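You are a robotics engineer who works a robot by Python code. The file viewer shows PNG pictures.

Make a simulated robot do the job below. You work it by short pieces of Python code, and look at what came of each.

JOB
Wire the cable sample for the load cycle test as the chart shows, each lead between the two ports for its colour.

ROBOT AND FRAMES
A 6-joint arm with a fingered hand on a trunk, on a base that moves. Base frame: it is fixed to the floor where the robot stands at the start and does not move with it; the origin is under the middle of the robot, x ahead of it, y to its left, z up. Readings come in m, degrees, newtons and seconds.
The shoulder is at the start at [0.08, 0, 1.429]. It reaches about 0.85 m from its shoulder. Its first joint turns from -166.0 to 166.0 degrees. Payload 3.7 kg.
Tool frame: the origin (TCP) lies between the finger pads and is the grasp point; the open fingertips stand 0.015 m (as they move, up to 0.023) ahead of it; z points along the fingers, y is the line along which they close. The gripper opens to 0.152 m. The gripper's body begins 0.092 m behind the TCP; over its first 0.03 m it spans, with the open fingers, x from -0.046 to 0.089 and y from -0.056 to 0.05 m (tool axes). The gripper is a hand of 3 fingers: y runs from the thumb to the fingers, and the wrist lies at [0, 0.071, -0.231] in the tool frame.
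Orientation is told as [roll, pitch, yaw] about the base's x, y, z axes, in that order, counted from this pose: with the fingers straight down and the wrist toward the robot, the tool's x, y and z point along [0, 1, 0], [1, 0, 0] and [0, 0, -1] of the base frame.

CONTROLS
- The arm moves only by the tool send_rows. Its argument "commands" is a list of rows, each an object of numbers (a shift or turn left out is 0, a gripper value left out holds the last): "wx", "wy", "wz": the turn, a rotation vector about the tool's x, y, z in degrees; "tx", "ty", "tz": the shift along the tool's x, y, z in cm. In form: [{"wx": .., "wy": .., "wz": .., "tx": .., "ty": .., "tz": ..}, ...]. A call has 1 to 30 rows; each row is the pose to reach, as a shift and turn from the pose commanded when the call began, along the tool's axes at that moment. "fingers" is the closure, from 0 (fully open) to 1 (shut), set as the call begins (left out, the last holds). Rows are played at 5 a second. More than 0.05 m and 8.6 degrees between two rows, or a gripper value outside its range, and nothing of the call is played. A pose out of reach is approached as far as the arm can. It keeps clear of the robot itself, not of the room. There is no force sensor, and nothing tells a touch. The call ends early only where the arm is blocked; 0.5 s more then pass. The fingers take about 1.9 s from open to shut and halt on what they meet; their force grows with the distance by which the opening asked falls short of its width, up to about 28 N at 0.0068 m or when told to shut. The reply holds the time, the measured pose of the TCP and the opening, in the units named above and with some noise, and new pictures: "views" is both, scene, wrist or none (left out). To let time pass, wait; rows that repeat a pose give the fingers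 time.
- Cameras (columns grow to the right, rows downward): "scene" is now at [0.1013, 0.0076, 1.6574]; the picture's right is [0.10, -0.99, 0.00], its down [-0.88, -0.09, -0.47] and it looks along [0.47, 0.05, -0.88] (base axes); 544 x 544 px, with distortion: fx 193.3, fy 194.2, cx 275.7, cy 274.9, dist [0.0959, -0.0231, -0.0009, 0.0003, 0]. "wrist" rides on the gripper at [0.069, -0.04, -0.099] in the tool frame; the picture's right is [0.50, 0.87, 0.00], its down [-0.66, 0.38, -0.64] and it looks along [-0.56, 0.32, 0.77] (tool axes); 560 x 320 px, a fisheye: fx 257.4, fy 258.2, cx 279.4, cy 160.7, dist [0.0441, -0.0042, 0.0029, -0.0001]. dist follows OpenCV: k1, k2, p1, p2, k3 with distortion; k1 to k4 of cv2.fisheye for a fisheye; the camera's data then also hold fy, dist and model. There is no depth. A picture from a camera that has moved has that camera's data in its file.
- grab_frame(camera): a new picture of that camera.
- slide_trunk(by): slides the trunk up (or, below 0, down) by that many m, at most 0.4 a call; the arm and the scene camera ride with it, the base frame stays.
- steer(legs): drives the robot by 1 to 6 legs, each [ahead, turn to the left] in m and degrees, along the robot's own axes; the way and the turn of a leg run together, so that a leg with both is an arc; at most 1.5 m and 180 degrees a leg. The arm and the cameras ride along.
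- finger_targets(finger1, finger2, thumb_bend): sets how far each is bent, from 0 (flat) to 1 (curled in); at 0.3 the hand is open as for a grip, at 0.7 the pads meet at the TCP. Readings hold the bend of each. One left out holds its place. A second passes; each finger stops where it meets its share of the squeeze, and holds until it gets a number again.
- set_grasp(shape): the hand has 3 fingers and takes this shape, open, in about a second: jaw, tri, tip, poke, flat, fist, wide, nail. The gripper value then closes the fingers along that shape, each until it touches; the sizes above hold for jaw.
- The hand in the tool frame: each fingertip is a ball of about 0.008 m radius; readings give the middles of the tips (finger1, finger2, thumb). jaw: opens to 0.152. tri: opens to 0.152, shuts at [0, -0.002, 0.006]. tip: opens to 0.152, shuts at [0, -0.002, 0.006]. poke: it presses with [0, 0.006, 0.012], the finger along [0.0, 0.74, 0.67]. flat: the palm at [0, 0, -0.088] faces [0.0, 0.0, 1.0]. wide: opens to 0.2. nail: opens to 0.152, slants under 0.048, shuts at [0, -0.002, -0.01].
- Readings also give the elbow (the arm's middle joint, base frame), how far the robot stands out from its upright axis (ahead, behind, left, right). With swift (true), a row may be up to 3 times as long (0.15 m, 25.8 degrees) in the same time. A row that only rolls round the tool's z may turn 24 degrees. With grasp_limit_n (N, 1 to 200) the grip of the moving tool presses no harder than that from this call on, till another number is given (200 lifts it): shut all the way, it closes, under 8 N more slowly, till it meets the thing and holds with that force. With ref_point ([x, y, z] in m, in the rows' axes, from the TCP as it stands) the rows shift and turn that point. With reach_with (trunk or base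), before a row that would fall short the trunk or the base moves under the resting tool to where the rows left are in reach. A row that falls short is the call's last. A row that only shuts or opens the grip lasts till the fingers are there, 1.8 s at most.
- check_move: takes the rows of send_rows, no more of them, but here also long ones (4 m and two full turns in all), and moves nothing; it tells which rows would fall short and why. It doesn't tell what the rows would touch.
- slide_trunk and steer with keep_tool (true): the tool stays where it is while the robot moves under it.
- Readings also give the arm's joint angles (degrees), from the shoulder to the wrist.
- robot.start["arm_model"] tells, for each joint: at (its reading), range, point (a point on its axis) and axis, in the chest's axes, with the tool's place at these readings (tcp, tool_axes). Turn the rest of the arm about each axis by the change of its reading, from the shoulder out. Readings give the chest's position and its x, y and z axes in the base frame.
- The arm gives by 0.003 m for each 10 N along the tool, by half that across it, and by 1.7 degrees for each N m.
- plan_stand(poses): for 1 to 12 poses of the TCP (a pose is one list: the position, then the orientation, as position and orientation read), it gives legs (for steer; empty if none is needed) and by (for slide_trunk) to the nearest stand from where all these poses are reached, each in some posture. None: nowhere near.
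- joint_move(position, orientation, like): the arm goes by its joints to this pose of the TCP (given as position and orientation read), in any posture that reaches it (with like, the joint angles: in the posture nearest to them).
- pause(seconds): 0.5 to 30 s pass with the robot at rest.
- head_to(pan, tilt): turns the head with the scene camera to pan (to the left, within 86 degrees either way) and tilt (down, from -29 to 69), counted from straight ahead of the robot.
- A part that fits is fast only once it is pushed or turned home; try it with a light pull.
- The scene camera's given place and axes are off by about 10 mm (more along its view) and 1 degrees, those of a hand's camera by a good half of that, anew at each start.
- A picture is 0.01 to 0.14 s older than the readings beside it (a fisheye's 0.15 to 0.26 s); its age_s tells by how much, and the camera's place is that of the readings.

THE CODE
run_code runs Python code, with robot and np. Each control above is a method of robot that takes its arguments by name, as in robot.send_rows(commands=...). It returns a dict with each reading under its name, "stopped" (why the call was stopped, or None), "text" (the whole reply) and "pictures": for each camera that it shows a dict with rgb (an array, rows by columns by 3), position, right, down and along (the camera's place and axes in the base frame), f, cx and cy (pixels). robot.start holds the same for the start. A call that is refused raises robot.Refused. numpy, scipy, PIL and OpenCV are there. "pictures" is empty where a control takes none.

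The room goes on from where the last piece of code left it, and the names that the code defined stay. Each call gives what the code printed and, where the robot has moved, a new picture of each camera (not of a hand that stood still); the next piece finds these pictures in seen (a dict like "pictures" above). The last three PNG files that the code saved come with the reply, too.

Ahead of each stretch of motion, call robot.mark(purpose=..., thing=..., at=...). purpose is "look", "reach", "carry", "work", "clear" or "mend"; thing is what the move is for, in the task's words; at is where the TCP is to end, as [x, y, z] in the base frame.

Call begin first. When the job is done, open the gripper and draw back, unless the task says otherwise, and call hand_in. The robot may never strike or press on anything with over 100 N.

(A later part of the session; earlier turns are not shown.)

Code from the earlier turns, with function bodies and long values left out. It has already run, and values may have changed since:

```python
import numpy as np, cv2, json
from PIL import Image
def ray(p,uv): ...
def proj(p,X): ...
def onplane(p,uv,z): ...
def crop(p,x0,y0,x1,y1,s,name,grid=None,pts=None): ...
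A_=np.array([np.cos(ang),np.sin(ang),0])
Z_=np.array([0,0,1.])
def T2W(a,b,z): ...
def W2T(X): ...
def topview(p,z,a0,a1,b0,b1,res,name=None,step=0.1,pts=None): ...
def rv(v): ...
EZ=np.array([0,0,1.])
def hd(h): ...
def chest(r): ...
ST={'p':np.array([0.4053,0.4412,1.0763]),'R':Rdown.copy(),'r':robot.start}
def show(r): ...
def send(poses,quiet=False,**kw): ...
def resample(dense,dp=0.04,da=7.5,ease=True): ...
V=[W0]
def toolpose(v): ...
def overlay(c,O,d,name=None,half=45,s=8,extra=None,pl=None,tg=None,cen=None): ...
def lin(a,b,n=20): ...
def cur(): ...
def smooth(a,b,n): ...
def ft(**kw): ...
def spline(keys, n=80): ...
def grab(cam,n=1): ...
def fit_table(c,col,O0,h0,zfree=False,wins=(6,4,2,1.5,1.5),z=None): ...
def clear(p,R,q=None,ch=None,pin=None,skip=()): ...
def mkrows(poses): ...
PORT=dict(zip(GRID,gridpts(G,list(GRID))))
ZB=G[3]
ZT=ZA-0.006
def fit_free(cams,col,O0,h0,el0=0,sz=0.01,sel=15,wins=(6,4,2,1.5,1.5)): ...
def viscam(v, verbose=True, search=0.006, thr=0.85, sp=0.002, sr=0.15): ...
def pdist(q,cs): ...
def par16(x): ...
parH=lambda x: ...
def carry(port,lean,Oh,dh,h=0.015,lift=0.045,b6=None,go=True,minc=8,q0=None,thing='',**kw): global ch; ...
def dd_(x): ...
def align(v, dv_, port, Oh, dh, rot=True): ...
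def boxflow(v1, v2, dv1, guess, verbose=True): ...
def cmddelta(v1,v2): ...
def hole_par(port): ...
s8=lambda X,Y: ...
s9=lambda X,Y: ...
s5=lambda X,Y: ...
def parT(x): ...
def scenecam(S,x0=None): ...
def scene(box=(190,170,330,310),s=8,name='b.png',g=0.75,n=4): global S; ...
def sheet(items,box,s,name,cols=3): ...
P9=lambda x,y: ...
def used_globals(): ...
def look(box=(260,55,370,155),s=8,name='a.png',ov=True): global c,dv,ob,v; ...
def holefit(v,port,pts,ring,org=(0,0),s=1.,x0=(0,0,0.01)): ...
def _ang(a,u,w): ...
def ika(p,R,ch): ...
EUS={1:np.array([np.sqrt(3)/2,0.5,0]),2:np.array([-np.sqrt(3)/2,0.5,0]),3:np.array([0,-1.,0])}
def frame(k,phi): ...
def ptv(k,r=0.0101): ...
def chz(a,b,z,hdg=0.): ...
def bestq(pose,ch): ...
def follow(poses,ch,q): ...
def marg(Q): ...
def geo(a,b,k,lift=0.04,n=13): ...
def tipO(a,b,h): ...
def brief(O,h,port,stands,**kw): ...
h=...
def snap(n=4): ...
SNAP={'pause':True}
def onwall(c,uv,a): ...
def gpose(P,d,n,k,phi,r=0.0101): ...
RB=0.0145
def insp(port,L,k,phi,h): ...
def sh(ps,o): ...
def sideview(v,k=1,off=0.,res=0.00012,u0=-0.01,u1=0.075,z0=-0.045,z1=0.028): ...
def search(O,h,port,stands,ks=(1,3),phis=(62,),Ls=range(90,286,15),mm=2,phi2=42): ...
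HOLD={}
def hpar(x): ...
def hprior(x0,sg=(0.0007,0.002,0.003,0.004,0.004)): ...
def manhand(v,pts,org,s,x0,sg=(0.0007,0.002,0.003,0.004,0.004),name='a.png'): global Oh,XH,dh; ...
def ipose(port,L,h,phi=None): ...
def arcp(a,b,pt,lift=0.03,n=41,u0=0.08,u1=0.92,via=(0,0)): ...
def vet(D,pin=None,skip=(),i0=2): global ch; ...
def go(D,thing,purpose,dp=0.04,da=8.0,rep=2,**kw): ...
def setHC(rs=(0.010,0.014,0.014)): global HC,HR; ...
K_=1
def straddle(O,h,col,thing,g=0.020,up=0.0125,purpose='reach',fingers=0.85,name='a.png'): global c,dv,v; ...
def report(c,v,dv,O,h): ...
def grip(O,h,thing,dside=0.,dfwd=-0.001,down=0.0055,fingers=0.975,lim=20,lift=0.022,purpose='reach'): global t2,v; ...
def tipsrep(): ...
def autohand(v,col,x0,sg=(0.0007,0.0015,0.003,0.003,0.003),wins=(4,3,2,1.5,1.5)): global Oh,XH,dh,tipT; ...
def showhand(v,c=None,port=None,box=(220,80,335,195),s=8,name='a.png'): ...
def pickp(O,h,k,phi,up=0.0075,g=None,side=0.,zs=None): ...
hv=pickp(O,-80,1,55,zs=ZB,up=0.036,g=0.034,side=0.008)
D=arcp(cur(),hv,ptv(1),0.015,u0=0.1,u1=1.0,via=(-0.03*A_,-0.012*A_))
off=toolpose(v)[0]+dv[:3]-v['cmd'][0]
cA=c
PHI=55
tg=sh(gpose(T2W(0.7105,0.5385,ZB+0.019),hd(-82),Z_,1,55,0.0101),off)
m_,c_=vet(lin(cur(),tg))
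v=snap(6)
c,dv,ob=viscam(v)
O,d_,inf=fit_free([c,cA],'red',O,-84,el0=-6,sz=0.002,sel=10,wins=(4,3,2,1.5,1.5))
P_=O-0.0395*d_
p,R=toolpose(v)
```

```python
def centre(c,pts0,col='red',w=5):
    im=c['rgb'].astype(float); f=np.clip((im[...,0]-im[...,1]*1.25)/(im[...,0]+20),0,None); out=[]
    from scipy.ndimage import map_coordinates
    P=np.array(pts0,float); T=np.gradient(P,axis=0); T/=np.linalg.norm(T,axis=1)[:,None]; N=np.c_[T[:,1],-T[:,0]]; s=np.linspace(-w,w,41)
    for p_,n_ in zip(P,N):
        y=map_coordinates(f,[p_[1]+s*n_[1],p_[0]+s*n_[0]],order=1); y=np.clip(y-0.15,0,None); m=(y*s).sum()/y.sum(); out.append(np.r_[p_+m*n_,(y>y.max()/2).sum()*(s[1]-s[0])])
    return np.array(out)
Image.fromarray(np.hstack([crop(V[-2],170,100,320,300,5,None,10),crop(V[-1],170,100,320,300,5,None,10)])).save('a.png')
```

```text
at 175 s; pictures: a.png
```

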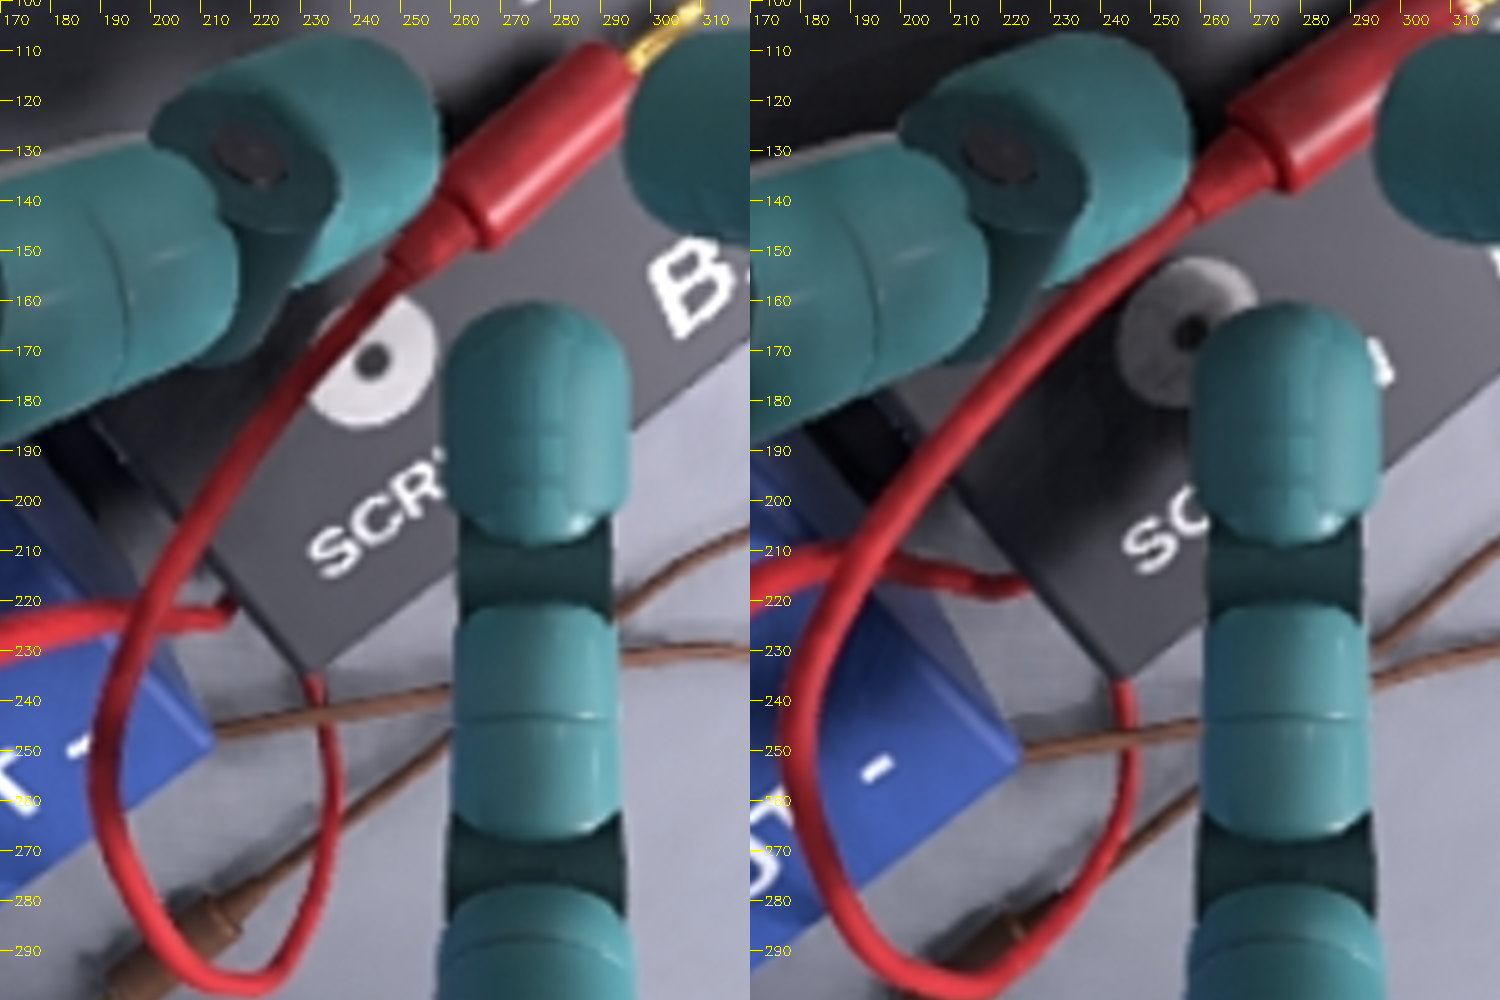

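```python
from scipy.interpolate import splprep,splev
def dense(pts,n=60):
    tck,_=splprep(np.array(pts,float).T,s=0,k=min(3,len(pts)-1)); return np.array(splev(np.linspace(0,1,n),tck)).T
T5=lambda L,x0:[(170+(x-x0)/5,100+y/5) for x,y in L]
k1=centre(cA,dense(T5([(395,280),(320,355),(230,480),(150,600),(105,740),(115,860),(175,965)],0),70),w=6); k2=centre(c,dense(T5([(1185,210),(1100,290),(990,400),(880,530),(810,670),(800,800),(840,920)],750),36),w=7)
for q in k2[::2]:
    d2=ray(c,q[:2])[0]; zs=np.arange(0.0,0.07,0.0005); X=c['position']+np.outer((ZB+zs-c['position'][2])/d2[2],d2); uv=proj(cA,X); e=np.array([pdist(u,[k1[:,:2]]) for u in uv]); i=np.abs(e).argmin()
    print(q.round(1),W2T(X[i]).round(4),'h',round(zs[i]*1000,1),'px/mm',round(abs(e[min(i+2,len(e)-1)]-e[max(i-2,0)])/2,2),'dia',round(q[2]/257*np.linalg.norm(X[i]-c['position'])*1000,2))
```

```text
[257.6 142.7   5.2] [0.7092 0.5356 0.873 ] h 0.0 px/mm 0.01 dia 3.13
[250.4 149.2   4.9] [0.7085 0.5414 0.873 ] h 0.0 px/mm 0.02 dia 2.91
[243.  155.7   7.7] [0.7079 0.5472 0.873 ] h 0.0 px/mm 0.02 dia 4.54
[235.6 162.1   8.7] [0.7074 0.5529 0.873 ] h 0.0 px/mm 0.02 dia 5.15
[228.6 168.9   8. ] [0.7065 0.5585 0.873 ] h 0.0 px/mm 0.02 dia 4.73
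[221.6 175.8   7.7] [0.7056 0.5641 0.873 ] h 0.0 px/mm 0.02 dia 4.53
[215. 183.   8.] [0.7044 0.5697 0.873 ] h 0.0 px/mm 0.02 dia 4.75
[208.5 190.3   8. ] [0.7031 0.5753 0.873 ] h 0.0 px/mm 0.02 dia 4.77
[201.9 197.6   9.1] [0.7018 0.581  0.873 ] h 0.0 px/mm 0.02 dia 5.42
[196.4 205.7   8. ] [0.6996 0.5865 0.873 ] h 0.0 px/mm 0.02 dia 4.85
[189.7 213.1  11.9] [0.6984 0.5925 0.873 ] h 0.0 px/mm 0.02 dia 7.23
[187.  222.9   8. ] [0.6941 0.5976 0.873 ] h 0.0 px/mm 0.02 dia 4.98
[182.9 231.7   8. ] [0.6909 0.6033 0.873 ] h 0.0 px/mm 0.02 dia 5.07
[180.  241.1   7.7] [0.6867 0.6089 0.873 ] h 0.0 px/mm 0.02 dia 4.95
[179.3 251.    6.3] [0.6811 0.6139 0.873 ] h 0.0 px/mm 0.01 dia 4.16
[181.1 260.7   5.2] [0.6742 0.618  0.873 ] h 0.0 px/mm 0.01 dia 3.57
[183.8 270.    5.2] [0.6666 0.6217 0.873 ] h 0.0 px/mm 0.01 dia 3.68
[187.5 278.8   5.9] [0.6585 0.625  0.873 ] h 0.0 px/mm 0.01 dia 4.32
at 175 s; pictures: none, as the robot has not moved
```

```python
O,h_,inf=fit_table(c,'red',O,-85,z=ZB+0.0065); print(W2T(O),h_,inf['n'],inf['rms']); ch=chest(ST['r']); setHC((0.017,0.017,0.017))
for hh in (-85,-80,-76):
    for phi in (36,40,44,48):
        a_=pickp(O,hh,1,phi,zs=ZB,g=0.018); q,m_=bestq(a_,ch); q2,m2=bestq(pickp(O,hh,1,phi,zs=ZB,g=0.018,up=0.03),ch)
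        print(hh,phi,None if q is None else (q.round(),round(m_),round(m2),clear(*a_,q,ch)))
```

```text
[0.7142 0.4972 0.8795] -89.02391598399039 43 0.3609107012714209
-85 36 None
-85 40 None
-85 44 None
-85 48 None
-80 36 None
-80 40 None
-80 44 (array([-23.,  62.,   0.,  27., -30., -61., 157.]), 15, 19, {'table': (51, 6), 'box': (-2, 6), 'chart': (29, 19), 'plugs': (29, 17)})
-80 48 (array([-22.,  60.,   0.,  34., -25., -64., 154.]), 18, 21, {'table': (51, 6), 'box': (-2, 6), 'chart': (28, 19), 'plugs': (34, 17)})
-76 36 (array([-25.,  60.,   0.,  28., -38., -60., 156.]), 16, 21, {'table': (51, 6), 'box': (-2, 6), 'chart': (39, 19), 'plugs': (25, 17)})
-76 40 (array([-24.,  58.,   0.,  35., -32., -63., 152.]), 20, 23, {'table': (51, 6), 'box': (-2, 6), 'chart': (37, 19), 'plugs': (27, 17)})
-76 44 (array([-23.,  57.,   0.,  40., -27., -65., 149.]), 23, 25, {'table': (51, 6), 'box': (-2, 6), 'chart': (35, 19), 'plugs': (31, 17)})
-76 48 (array([-21.,  56.,   0.,  43., -22., -67., 147.]), 25, 27, {'table': (51, 6), 'box': (-2, 6), 'chart': (33, 19), 'plugs': (35, 17)})
at 175 s; pictures: none, as the robot has not moved
```

```python
def straddle(O,h,col,thing,g=0.019,up=0.0125,purpose='reach',fingers=0.85,name='a.png',hh=None,zs=None,mid_up=0.012,mid_g=0.003,off=None):
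    global v,c,dv
    zs=ZT if zs is None else zs; hh=h if hh is None else hh
    if off is None: off=toolpose(v)[0]+dv[:3]-v['cmd'][0]; off[2]=0.0003
    P=O-g*hd(h); tg=sh(pickp(P,hh,K_,PHI,up=up,g=0,zs=zs),off); mid=sh(pickp(P,hh,K_,PHI,up=up+mid_up,g=mid_g,zs=zs),off); mid=(mid[0],lin(cur(),mid,6)[4][1]); mid=(mid[0]+(tg[1]-mid[1])@ptv(K_,RB),mid[1])
    D=spline([cur(),mid,tg]); m_,c_=vet(D)
    if m_<1: return O,h
    robot.mark(purpose=purpose,thing=thing,at=tg[0].tolist())
    send(resample(D,dp=0.014,da=6)+[tg,tg],fingers=fingers,grasp_limit_n=200); v=snap(6); V.append(v); c,dv,_=viscam(v)
    O,h,inf=fit_table(c,col,O,h,z=zs+0.006); print('plug',W2T(O),round(h,1),inf['n'],round(inf['rms'],2)); report(c,v,dv,O,h,zs); overlay(c,O,hd(h),name,half=60,s=7,tg=inf['tg'][0]); return O,h
def report(c,v,dv,O,h,zs=None):
    p,R=toolpose(v); p=p+dv[:3]; R=rv(dv[3:])@R; t_=np.array(v['r']['fingertips']); E_=np.array([EUS[1],EUS[2],EUS[3]]); rr=np.sum(t_*E_,1)
    vis=t_+0.0023*E_+0.0042*EZ; X=p+vis@R.T-O; d=hd(h); s=np.cross(Z_,d); out=np.c_[-X@d,X@s,X[:,2]+O[2]-(ZT if zs is None else zs)]
    print('tip centres (g,side,height):',(out*1000).round(1).tolist(),'r',(rr*1000).round(1)); REP['mid']=out[[i for i in range(3) if i!=K_-1]].mean(0)
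REP={}; PHI=38; K_=1
O,h_=straddle(O,-88,'red','second red plug',g=0.0185,purpose='mend',hh=-76.5,zs=ZB,mid_up=0.008,mid_g=0.008)
```

```text
q end [-25.  59.   0.  31. -35. -63. 154.] margin 16.5 min|q6| 63.0 {'table': (56, 6, 78), 'box': (3, 6, 77), 'chart': (27, 19, 2), 'plugs': (27, 17, 73)}
t 176.9 stopped None tcp [0.7101 0.5166 0.8967] err mm [ 0.5 -0.2 -1.4] rot [ 0.1  0.1 -0.2] q [-24.6, 60.2, 0.0, 29.3, -35.1, -61.7, 154.5] w 0.0222 bend [0.64, 0.64, 0.64] chz 1.2452
picture still moving (11, 3)
ports ['B3', 'B4', 'TAP2', 'PROBE', 'VLO', 'A1', 'A2', 'A3'] dv [2.  2.7 1.6] [-0.03  0.02  0.02] res 0.087 actual-cmd [ 2.4  3.  -0. ]
plug [0.7131 0.4976 0.879 ] -91.9 33 0.46
tip centres (g,side,height): [[1.2, 3.3, 36.3], [15.2, -20.2, 9.9], [24.8, 17.2, 10.4]] r [19.9 20.  19.2]
at 177 s; pictures: scene, wrist, a.png
```

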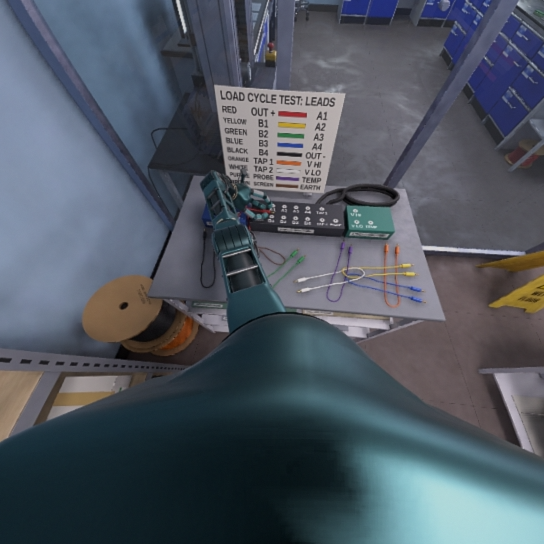

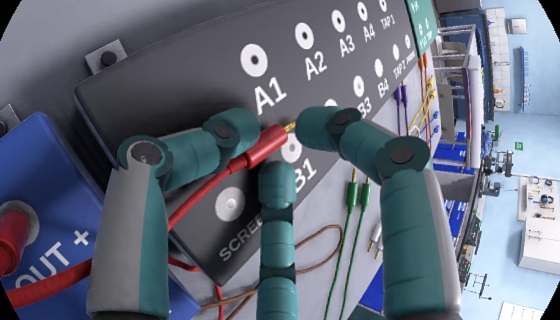

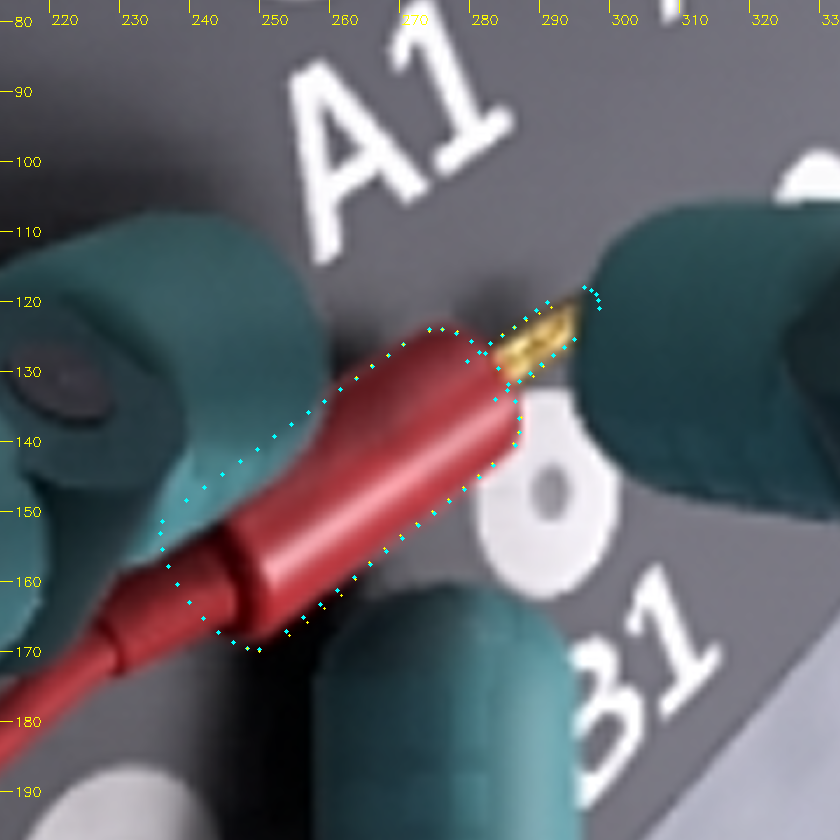

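```python
def turnabout(ps,pt,w):
    R=rv(w)@ps[1]; return ps[0]+ps[1]@pt-R@pt,R
b_=turnabout(cur(),ptv(1,RB),np.radians(-2.0)*Z_); o=0.0015*np.cross(Z_,hd(h_))+0.001*hd(h_); t2=(b_[0]+o-0.0055*Z_,b_[1]); t1=(b_[0]+o-0.004*Z_,b_[1]); t3=(t2[0]+0.0065*Z_,t2[1]); m_,c_=vet([cur(),cur(),t1,t2,t3])
if m_>1:
    robot.mark(purpose='mend',thing='second red plug',at=t2[0].tolist())
    send([t1,t2,t2,t2,t2,(t2[0]+0.003*Z_,t2[1]),t3,t3],fingers=0.93,grasp_limit_n=15); tipsrep()
    ft(finger1=0.675,finger2=0.70,thumb_bend=0.70); tipsrep()
    SNAP['pause']=False; v=snap(2); V.append(v); c,dv,_=viscam(v); report(c,v,dv,O,h_,ZB); sheet([V[-2],v],(215,85,335,205),7,'a.png',2)
```

```text
out of reach
at 177 s; pictures: none, as the robot has not moved
```

```python
b_=cur(); t2=(b_[0]+o-0.0055*Z_,b_[1]); t1=(b_[0]+o-0.004*Z_,b_[1]); t3=(t2[0]+0.0065*Z_,t2[1]); m_,c_=vet([cur(),cur(),t1,t2,t3]); print(robot.check_move(commands=mkrows([t1,t2,t3]))['text'].split('\n')[0])
if m_>1:
    robot.mark(purpose='mend',thing='second red plug',at=t2[0].tolist())
    send([t1,t2,t2,t2,t2,(t2[0]+0.003*Z_,t2[1]),t3,t3],fingers=0.93,grasp_limit_n=15); tipsrep()
    ft(finger1=0.675,finger2=0.70,thumb_bend=0.70); tipsrep()
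    SNAP['pause']=False; v=snap(2); V.append(v); c,dv,_=viscam(v); report(c,v,dv,O,h_,ZB); sheet([V[-2],v],(215,85,335,205),7,'a.png',2)
```

```text
q end [-25.  60.   0.  31. -35. -62. 154.] margin 17.0 min|q6| 61.0 {'table': (50, 6, 3), 'box': (-3, 6, 3), 'chart': (35, 19, 2), 'plugs': (26, 17, 2)}
every row is in reach
t 179.1 stopped None tcp [0.712  0.514  0.8975] err mm [ 1.  -1.7 -1.6] rot [ 0.2  0.1 -0.3] q [-24.4, 60.3, 0.0, 29.1, -34.9, -61.6, 154.3] w 0.0114 bend [0.72, 0.67, 0.67] chz 1.2451
tips [[3.6, 1.5, 2.1], [-11.6, 6.9, 5.5], [-0.1, -14.6, 6.2]] gap 24.4
t 180.4 stopped None tcp [0.7111 0.5146 0.8992] err mm [ 0.  -1.2  0.1] rot [ 0.1  0.2 -0.4] q [-24.4, 60.4, 0.0, 29.0, -35.0, -61.6, 154.3] w 0.0055 bend [0.67, 0.69, 0.68] chz 1.2452
tips r,z [(0.0137, 0.0059), (0.0109, 0.0063), (0.0098, 0.0057)]
tips [[11.8, 7.0, 5.9], [-9.5, 5.3, 6.3], [0.6, -9.8, 5.7]] gap 18.2
ports ['B3', 'B4', 'TAP2', 'PROBE', 'VLO', 'A1', 'A2', 'A3', 'A4'] dv [ 2.2  2.5 -0.1] [-0.    0.03  0.  ] res 0.093 actual-cmd [2.2 2.1 1.3]
tip centres (g,side,height): [[3.0, 4.0, 33.8], [13.3, -10.3, 15.6], [18.9, 11.1, 17.0]] r [13.7 10.9  9.8]
at 181 s; pictures: scene, wrist, a.png
```

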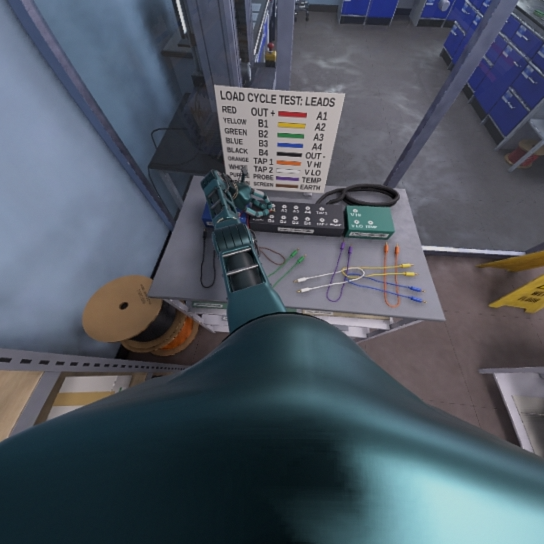

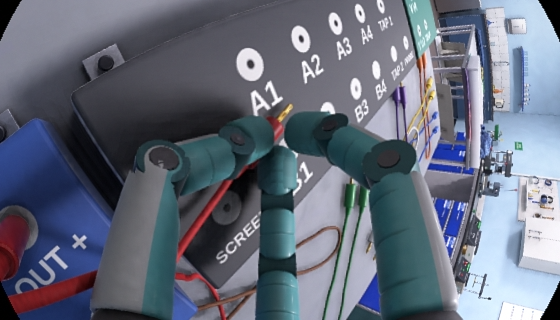

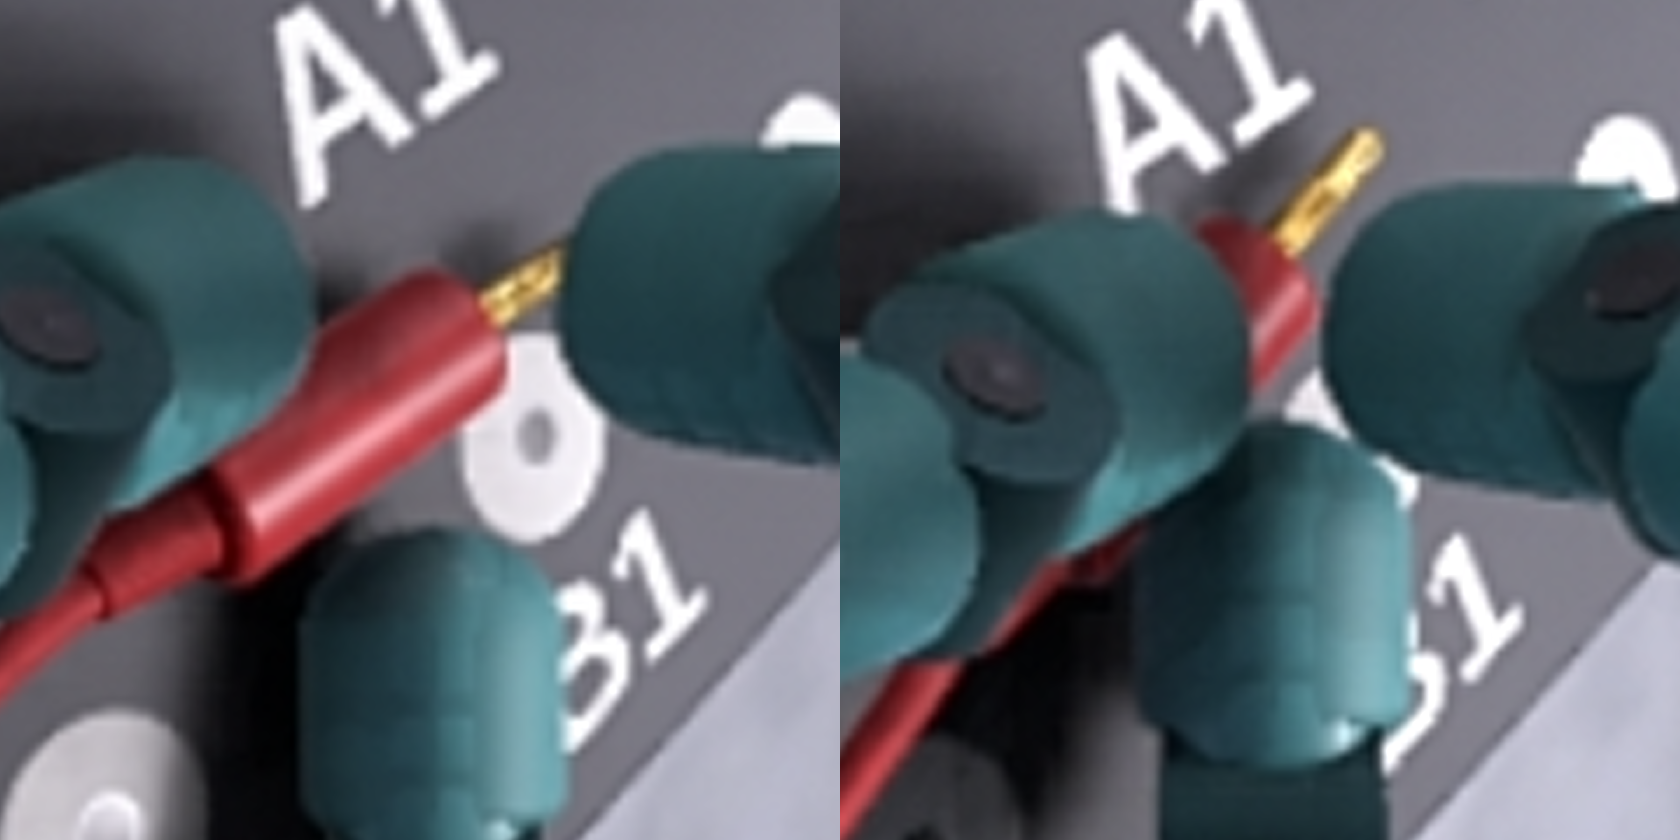

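```python
SNAP['pause']=True; PHI=37
O,h_=straddle(T2W(0.7175,0.4975,ZB+0.006),-78,'red','second red plug',g=0.0185,purpose='mend',hh=-76,zs=ZB,mid_up=0.004,mid_g=0.0,up=0.013)
```

```text
q end [-25.  59.   0.  30. -36. -62. 154.] margin 18.2 min|q6| 62.0 {'table': (56, 6, 79), 'box': (3, 6, 78), 'chart': (35, 19, 2), 'plugs': (27, 17, 64)}
t 181.8 stopped None tcp [0.7115 0.5158 0.8974] err mm [ 0.8 -0.7 -1.2] rot [ 0.2  0.1 -0.2] q [-24.8, 60.1, 0.0, 28.9, -36.0, -61.3, 154.3] w 0.0261 bend [0.64, 0.64, 0.62] chz 1.2452
ports ['B1', 'B3', 'B4', 'TAP2', 'PROBE', 'A1', 'A2', 'A3', 'A4'] dv [0.9 3.2 1.3] [-0.06  0.   -0.03] res 0.10200000000000001 actual-cmd [ 2.3  2.6 -0. ]
plug [0.7158 0.4951 0.879 ] -90.9 36 0.39
tip centres (g,side,height): [[3.7, 2.3, 36.4], [18.2, -20.7, 10.8], [29.6, 18.5, 9.5]] r [18.9 19.1 23.5]
at 182 s; pictures: scene, wrist, a.png
```

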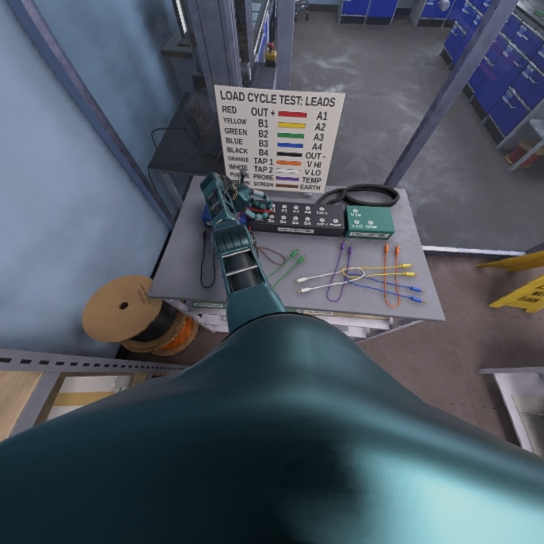

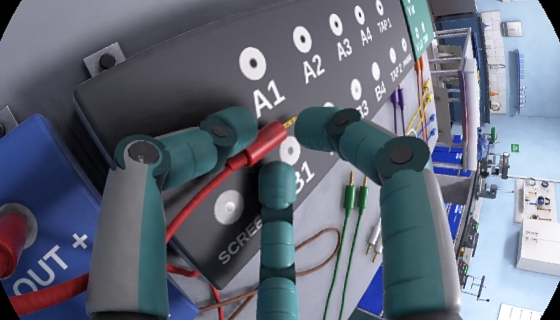

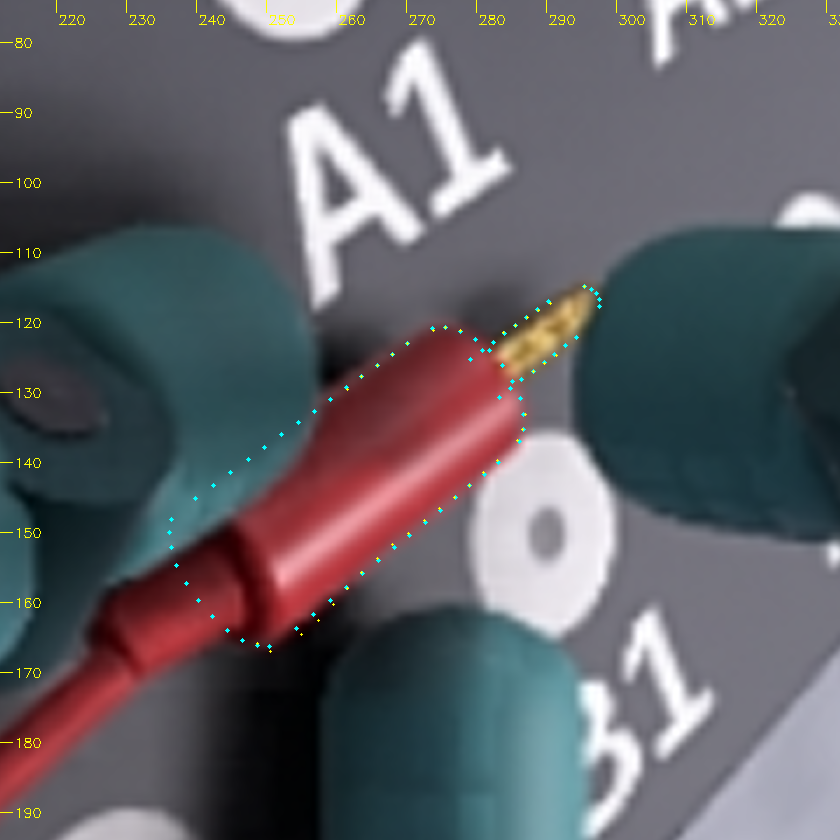

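```python
b_=cur(); o=0.0025*np.cross(Z_,hd(h_))+0.0045*hd(h_); t2=(b_[0]+o-0.0060*Z_,b_[1]); t1=(b_[0]+o-0.002*Z_,b_[1]); t3=(t2[0]+0.018*Z_-0.003*A_,t2[1]); m_,c_=vet([cur(),cur(),t1,t2,t3])
if m_>1:
    robot.mark(purpose='mend',thing='second red plug',at=t2[0].tolist())
    send([t1,(t2[0]+0.001*Z_,t2[1])]); send([t2,t2,t2,t2],fingers=0.94,grasp_limit_n=12); tipsrep()
    robot.mark(purpose='carry',thing='second red plug to A1',at=insp('A1',250,1,37,0.01)[0].tolist())
    send([(t2[0]+0.005*Z_,t2[1]),(t2[0]+0.012*Z_-0.001*A_,t2[1]),t3,t3,t3]); tipsrep(); HOLD.update(k=1,phi=PHI)
    SNAP['pause']=False; va=snap(2); V.append(va)
    r=robot.pause(seconds=2.0); ST['r']=r; show(r); tipsrep(); v=snap(2); V.append(v); sheet([va,v],(215,85,335,205),7,'a.png',2)
```

```text
q end [-25.  58.   0.  37. -34. -66. 150.] margin 17.4 min|q6| 60.0 {'table': (50, 6, 3), 'box': (-3, 6, 3), 'chart': (34, 19, 2), 'plugs': (28, 17, 3)}
t 183.2 stopped None tcp [0.7134 0.5115 0.8955] err mm [ 0.2 -0.5  1.9] rot [ 0.  -0.3 -0.2] q [-24.3, 60.7, 0.0, 26.8, -36.4, -59.7, 155.0] w 0.0236 bend [0.64, 0.65, 0.64] chz 1.2444
t 184.5 stopped None tcp [0.7131 0.5129 0.8944] err mm [-0.1  1.   1.8] rot [ 0.  -0.3 -0.1] q [-24.4, 61.4, 0.0, 24.9, -36.9, -58.7, 155.9] w 0.0111 bend [0.74, 0.67, 0.67] chz 1.2443
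tips [[2.4, 1.2, 1.2], [-12.1, 7.3, 6.2], [-0.6, -12.5, 6.6]] gap 22.9
t 185.8 stopped None tcp [0.7106 0.5115 0.9101] err mm [ 0.5 -0.4 -0.5] rot [-0.1  0.  -0.1] q [-24.4, 57.8, 0.0, 36.7, -34.3, -65.6, 150.5] w 0.0096 bend [0.68, 0.68, 0.67] chz 1.2445
tips [[11.2, 5.9, 5.8], [-9.1, 5.9, 6.3], [-0.6, -12.5, 6.6]] gap 20.3
t 187.8 stopped None tcp [0.7104 0.5115 0.9099] err mm [ 0.3 -0.4 -0.7] rot [-0.1  0.  -0.1] q [-24.5, 57.8, 0.0, 36.6, -34.3, -65.6, 150.5] w 0.0096 bend [0.68, 0.68, 0.67] chz 1.2445
tips [[11.2, 5.9, 5.8], [-9.1, 5.9, 6.3], [-0.6, -12.5, 6.6]] gap 20.3
at 188 s; pictures: scene, wrist, a.png
```

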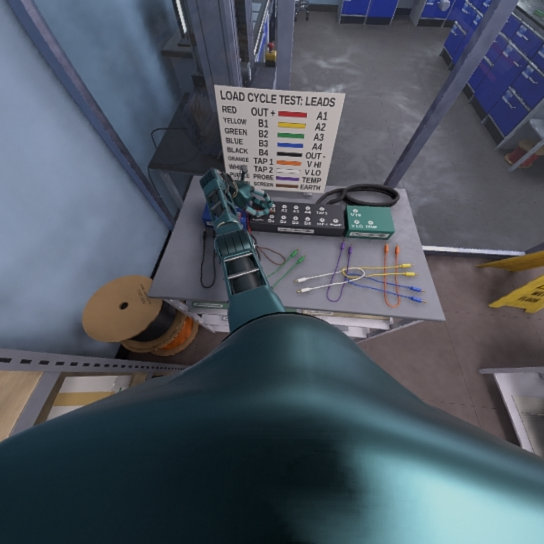

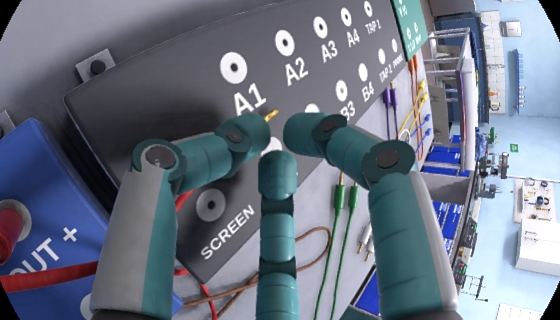

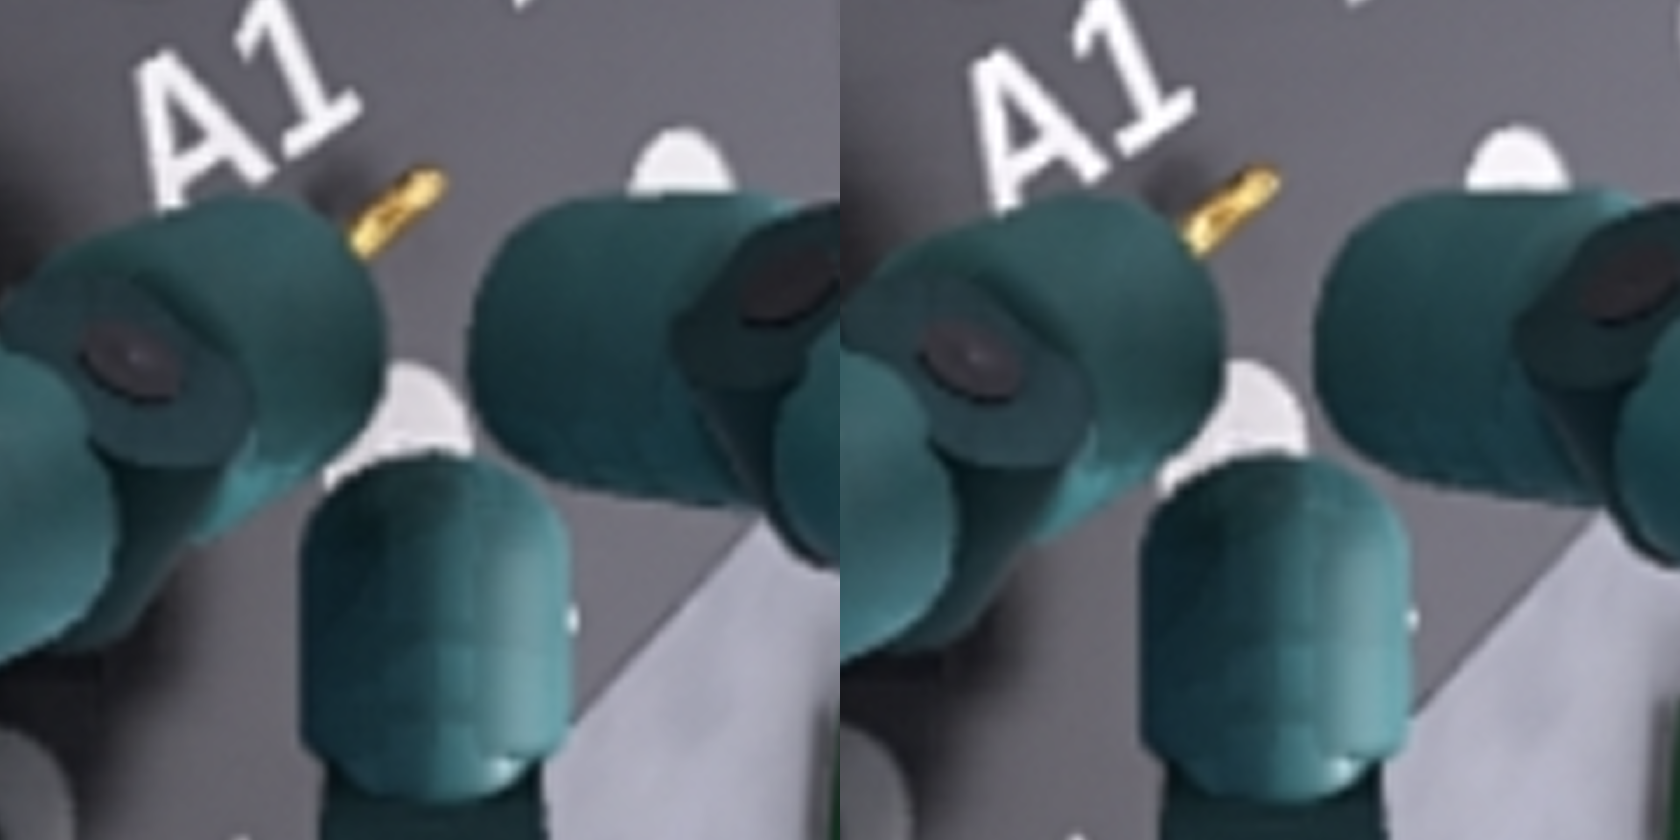

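```python
SNAP['pause']=True; c,dv,_=viscam(v); print(W2T(onplane(c,(215+440/7,85+175/7),ZB+0.006)[0]))
for phi in (37,40,43):
  for hh in (-76,-73):
    a_=pickp(T2W(0.7155,0.535,ZB),hh,1,phi,zs=ZB,g=0); q,m_=bestq(a_,ch); print(phi,hh,None if q is None else (q.round(),round(m_),clear(*a_,q,ch)))
```

```text
ports ['B3', 'B4', 'TAP2', 'PROBE', 'VLO', 'A1', 'A2', 'A3', 'A4'] dv [ 2.1  3.7 -0. ] [-0.02 -0.01 -0.  ] res 0.084 actual-cmd [1.3 2.8 0.7]
[0.7197 0.4742 0.879 ]
37 -76 None
37 -73 (array([-26.,  63.,   0.,  22., -37., -57., 156.]), 16, {'table': (51, 6), 'box': (-2, 6), 'chart': (36, 19), 'plugs': (9, 17)})
40 -76 None
40 -73 (array([-26.,  60.,   0.,  29., -32., -60., 152.]), 20, {'table': (51, 6), 'box': (-2, 6), 'chart': (35, 19), 'plugs': (11, 17)})
43 -76 (array([-25.,  65.,   0.,  21., -31., -58., 157.]), 15, {'table': (51, 6), 'box': (-2, 6), 'chart': (30, 19), 'plugs': (12, 17)})
43 -73 (array([-25.,  59.,   0.,  34., -28., -62., 150.]), 22, {'table': (51, 6), 'box': (-2, 6), 'chart': (33, 19), 'plugs': (13, 17)})
at 188 s; pictures: none, as the robot has not moved
```

```python
import inspect, time
print({k:(W2T(p)[:2]).round(3).tolist() for k,p in PORT.items()})
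S_=grab('scene',4); Image.fromarray(np.clip(S_['rgb'],0,255).astype(np.uint8)).resize((1088,1088),Image.LANCZOS).save('s.png')
v=snap(6); Image.fromarray(np.clip(v['rgb'],0,255).astype(np.uint8)).resize((1120,640),Image.LANCZOS).save('w.png')
```

```text
{'SCREEN': [0.696, 0.543], 'B1': [0.696, 0.488], 'B2': [0.697, 0.438], 'B3': [0.698, 0.388], 'B4': [0.698, 0.338], 'TAP2': [0.699, 0.278], 'PROBE': [0.7, 0.223], 'VLO': [0.701, 0.138], 'TEMP': [0.702, 0.083], 'A1': [0.756, 0.489], 'A2': [0.757, 0.439], 'A3': [0.758, 0.389], 'A4': [0.758, 0.339], 'TAP1': [0.759, 0.279], 'VHI': [0.761, 0.139], 'OUT-': [0.694, 0.628], 'EARTH': [0.694, 0.683], 'OUT+': [0.754, 0.629]}
picture still moving (11, 1)
at 188 s; pictures: scene, wrist, s.png, w.png
```

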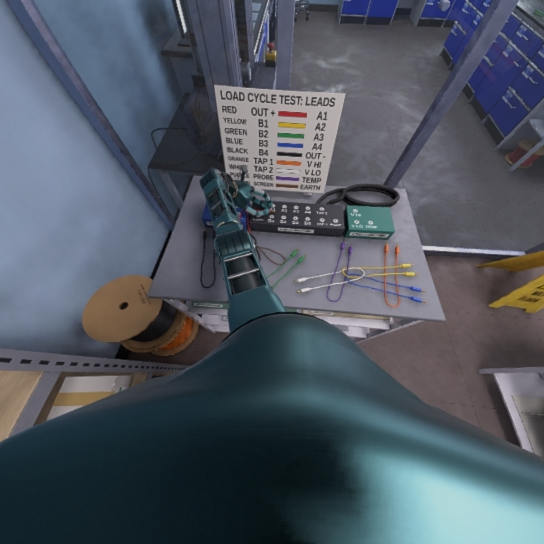

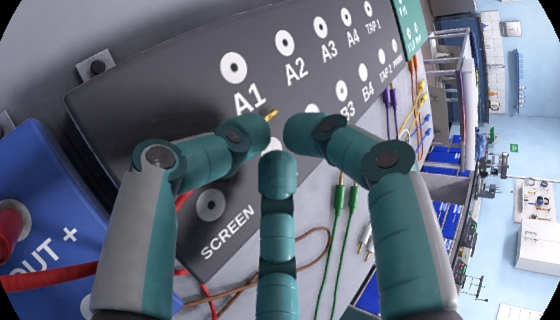

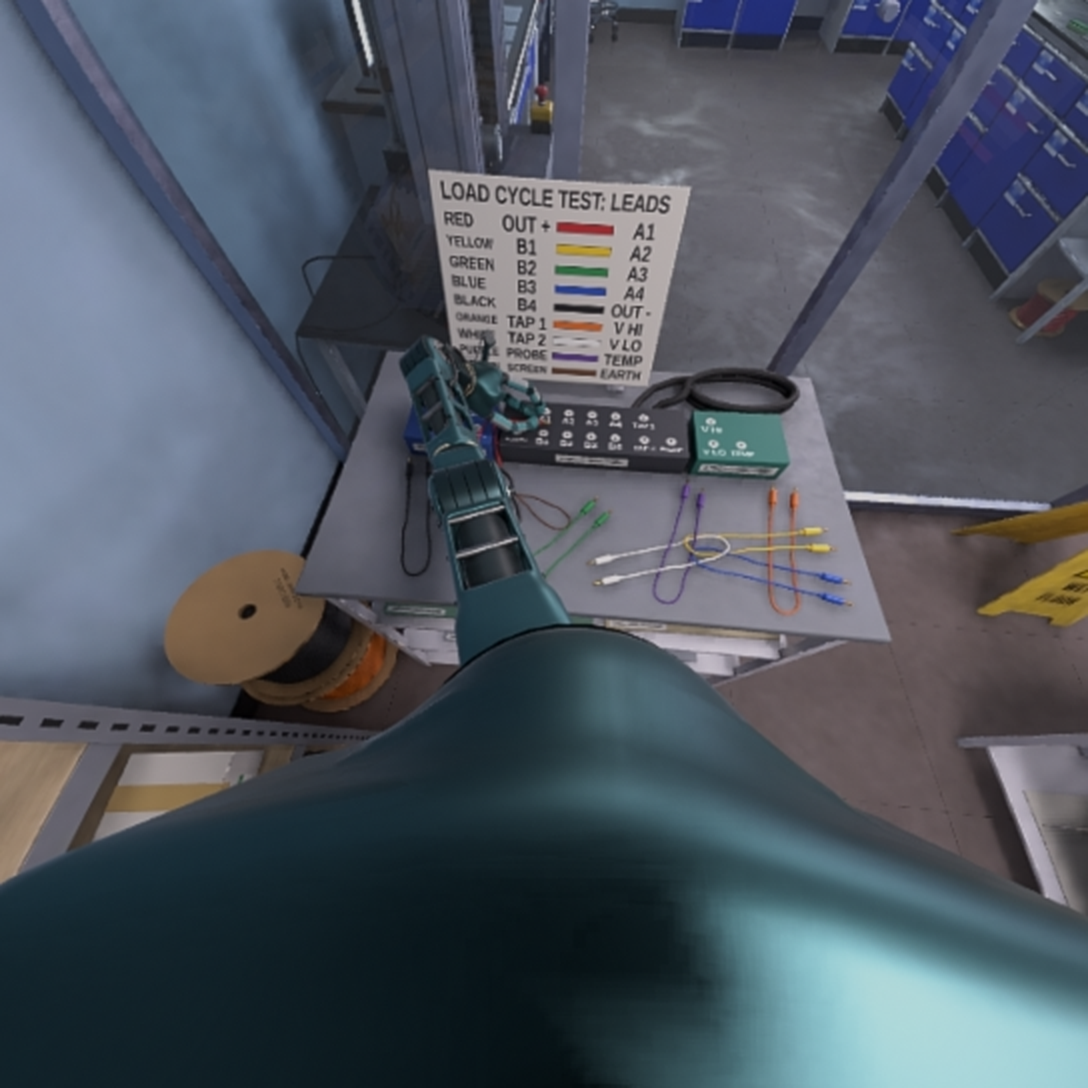

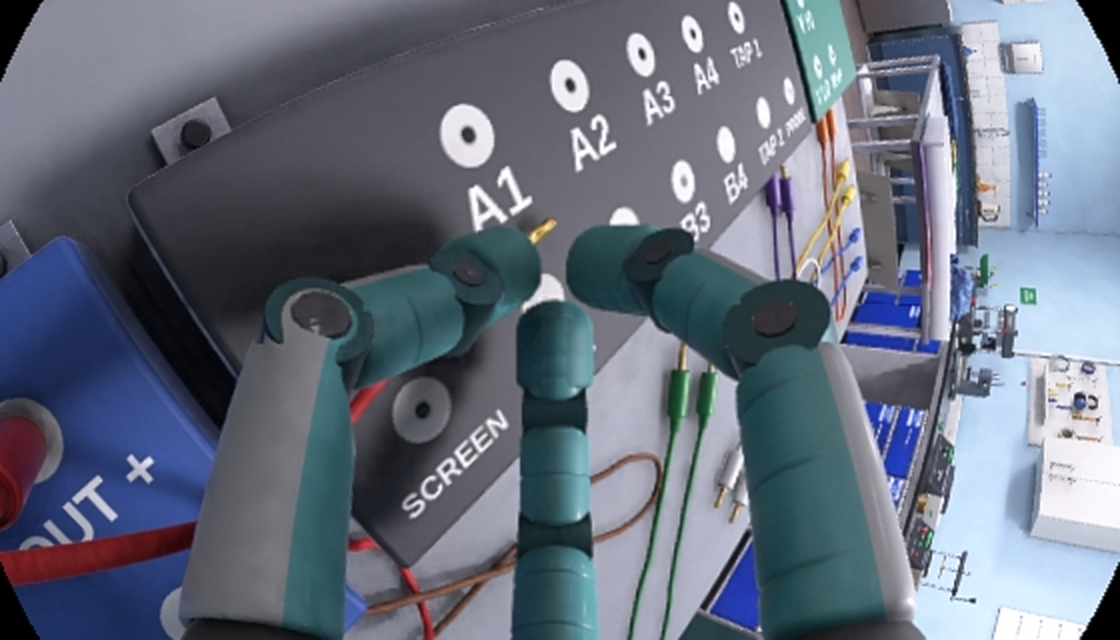

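```python
print(W2T(O),h,K_,PHI,dv)
c,dv,ob=viscam(v)
PHI=42; K_=1
O=T2W([0.718,0.492,ZB+0.0062]) if 'T2W' in globals() else O
h=-89
off=toolpose(v)[0]+dv[:3]-v['cmd'][0]; off[2]=0.0003
P=O-0.039*hd(h); tg=sh(pickp(P,-74,K_,PHI,up=0.016,g=0,zs=ZB),off)
print(W2T(tg[0]),W2T(cur()[0]))
D=arcp(cur(),tg,ptv(1,RB),lift=0.0,n=21); print(vet(D))
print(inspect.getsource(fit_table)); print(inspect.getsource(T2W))
```

```text
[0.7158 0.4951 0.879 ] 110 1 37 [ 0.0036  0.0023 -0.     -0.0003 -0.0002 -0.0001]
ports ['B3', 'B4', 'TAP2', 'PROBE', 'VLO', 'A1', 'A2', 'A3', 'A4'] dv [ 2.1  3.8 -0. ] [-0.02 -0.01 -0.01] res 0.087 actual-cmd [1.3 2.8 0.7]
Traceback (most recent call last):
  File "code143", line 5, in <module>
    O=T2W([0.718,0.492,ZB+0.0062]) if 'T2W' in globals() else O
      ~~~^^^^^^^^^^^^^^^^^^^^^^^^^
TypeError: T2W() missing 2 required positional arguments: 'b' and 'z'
at 188 s; pictures: none, as the robot has not moved
```

```python
O=T2W(0.718,0.492,ZB+0.0062)
h=-89
off=toolpose(v)[0]+dv[:3]-v['cmd'][0]; off[2]=0.0003
P=O-0.039*hd(h); tg=sh(pickp(P,-74,K_,PHI,up=0.017,g=0,zs=ZB),off)
print(W2T(tg[0]),W2T(cur()[0]))
D=arcp(cur(),tg,ptv(1,RB),lift=0.0,n=21); print(vet(D))
```

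```text
[0.7155 0.5301 0.9028] [0.7101 0.5119 0.9106]
q end [-24.  60.   0.  34. -29. -63. 150.] margin 21.4 min|q6| 63.0 {'table': (60, 6, 20), 'box': (7, 6, 20), 'chart': (32, 19, 17), 'plugs': (21, 17, 20)}
(np.float64(21.35440978487759), 7)
at 188 s; pictures: none, as the robot has not moved
```

```python
robot.mark(purpose='mend',thing='red lead second plug',at=tg[0].tolist())
send(resample(D,dp=0.010,da=4)+[tg,tg],fingers=0.85,grasp_limit_n=200); v=snap(6); V.append(v); c,dv,_=viscam(v)
O,h,inf=fit_table(c,'red',O,h,z=ZB+0.006); print('plug',W2T(O),round(h,1),inf['n'],round(inf['rms'],2)); report(c,v,dv,O,h,ZB)
o=crop(v,190,70,350,200,6,None,10); Image.fromarray((255*(o/255.)**0.7).astype(np.uint8)).save('a.png')
```

```text
t 189.6 stopped None tcp [0.7148 0.5293 0.9017] err mm [-0.7 -0.7 -1.1] rot [ 0.1 -0.2 -0. ] q [-24.2, 59.4, 0.0, 34.1, -28.8, -62.8, 149.6] w 0.0236 bend [0.64, 0.64, 0.64] chz 1.2445
picture still moving (11, 3)
ports ['B3', 'B4', 'TAP2', 'PROBE', 'VLO', 'A1', 'A2', 'A3', 'A4', 'TAP1'] dv [1.5 2.4 0.1] [ 0.   -0.02 -0.02] res 0.09 actual-cmd [ 2.1  1.9 -0.2]
plug [0.7191 0.4937 0.879 ] -91.3 28 0.08
tip centres (g,side,height): [[16.9, 4.8, 39.0], [32.7, -20.5, 14.3], [44.2, 16.2, 14.2]] r [19.8 19.8 20.2]
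at 190 s; pictures: scene, wrist, a.png
```

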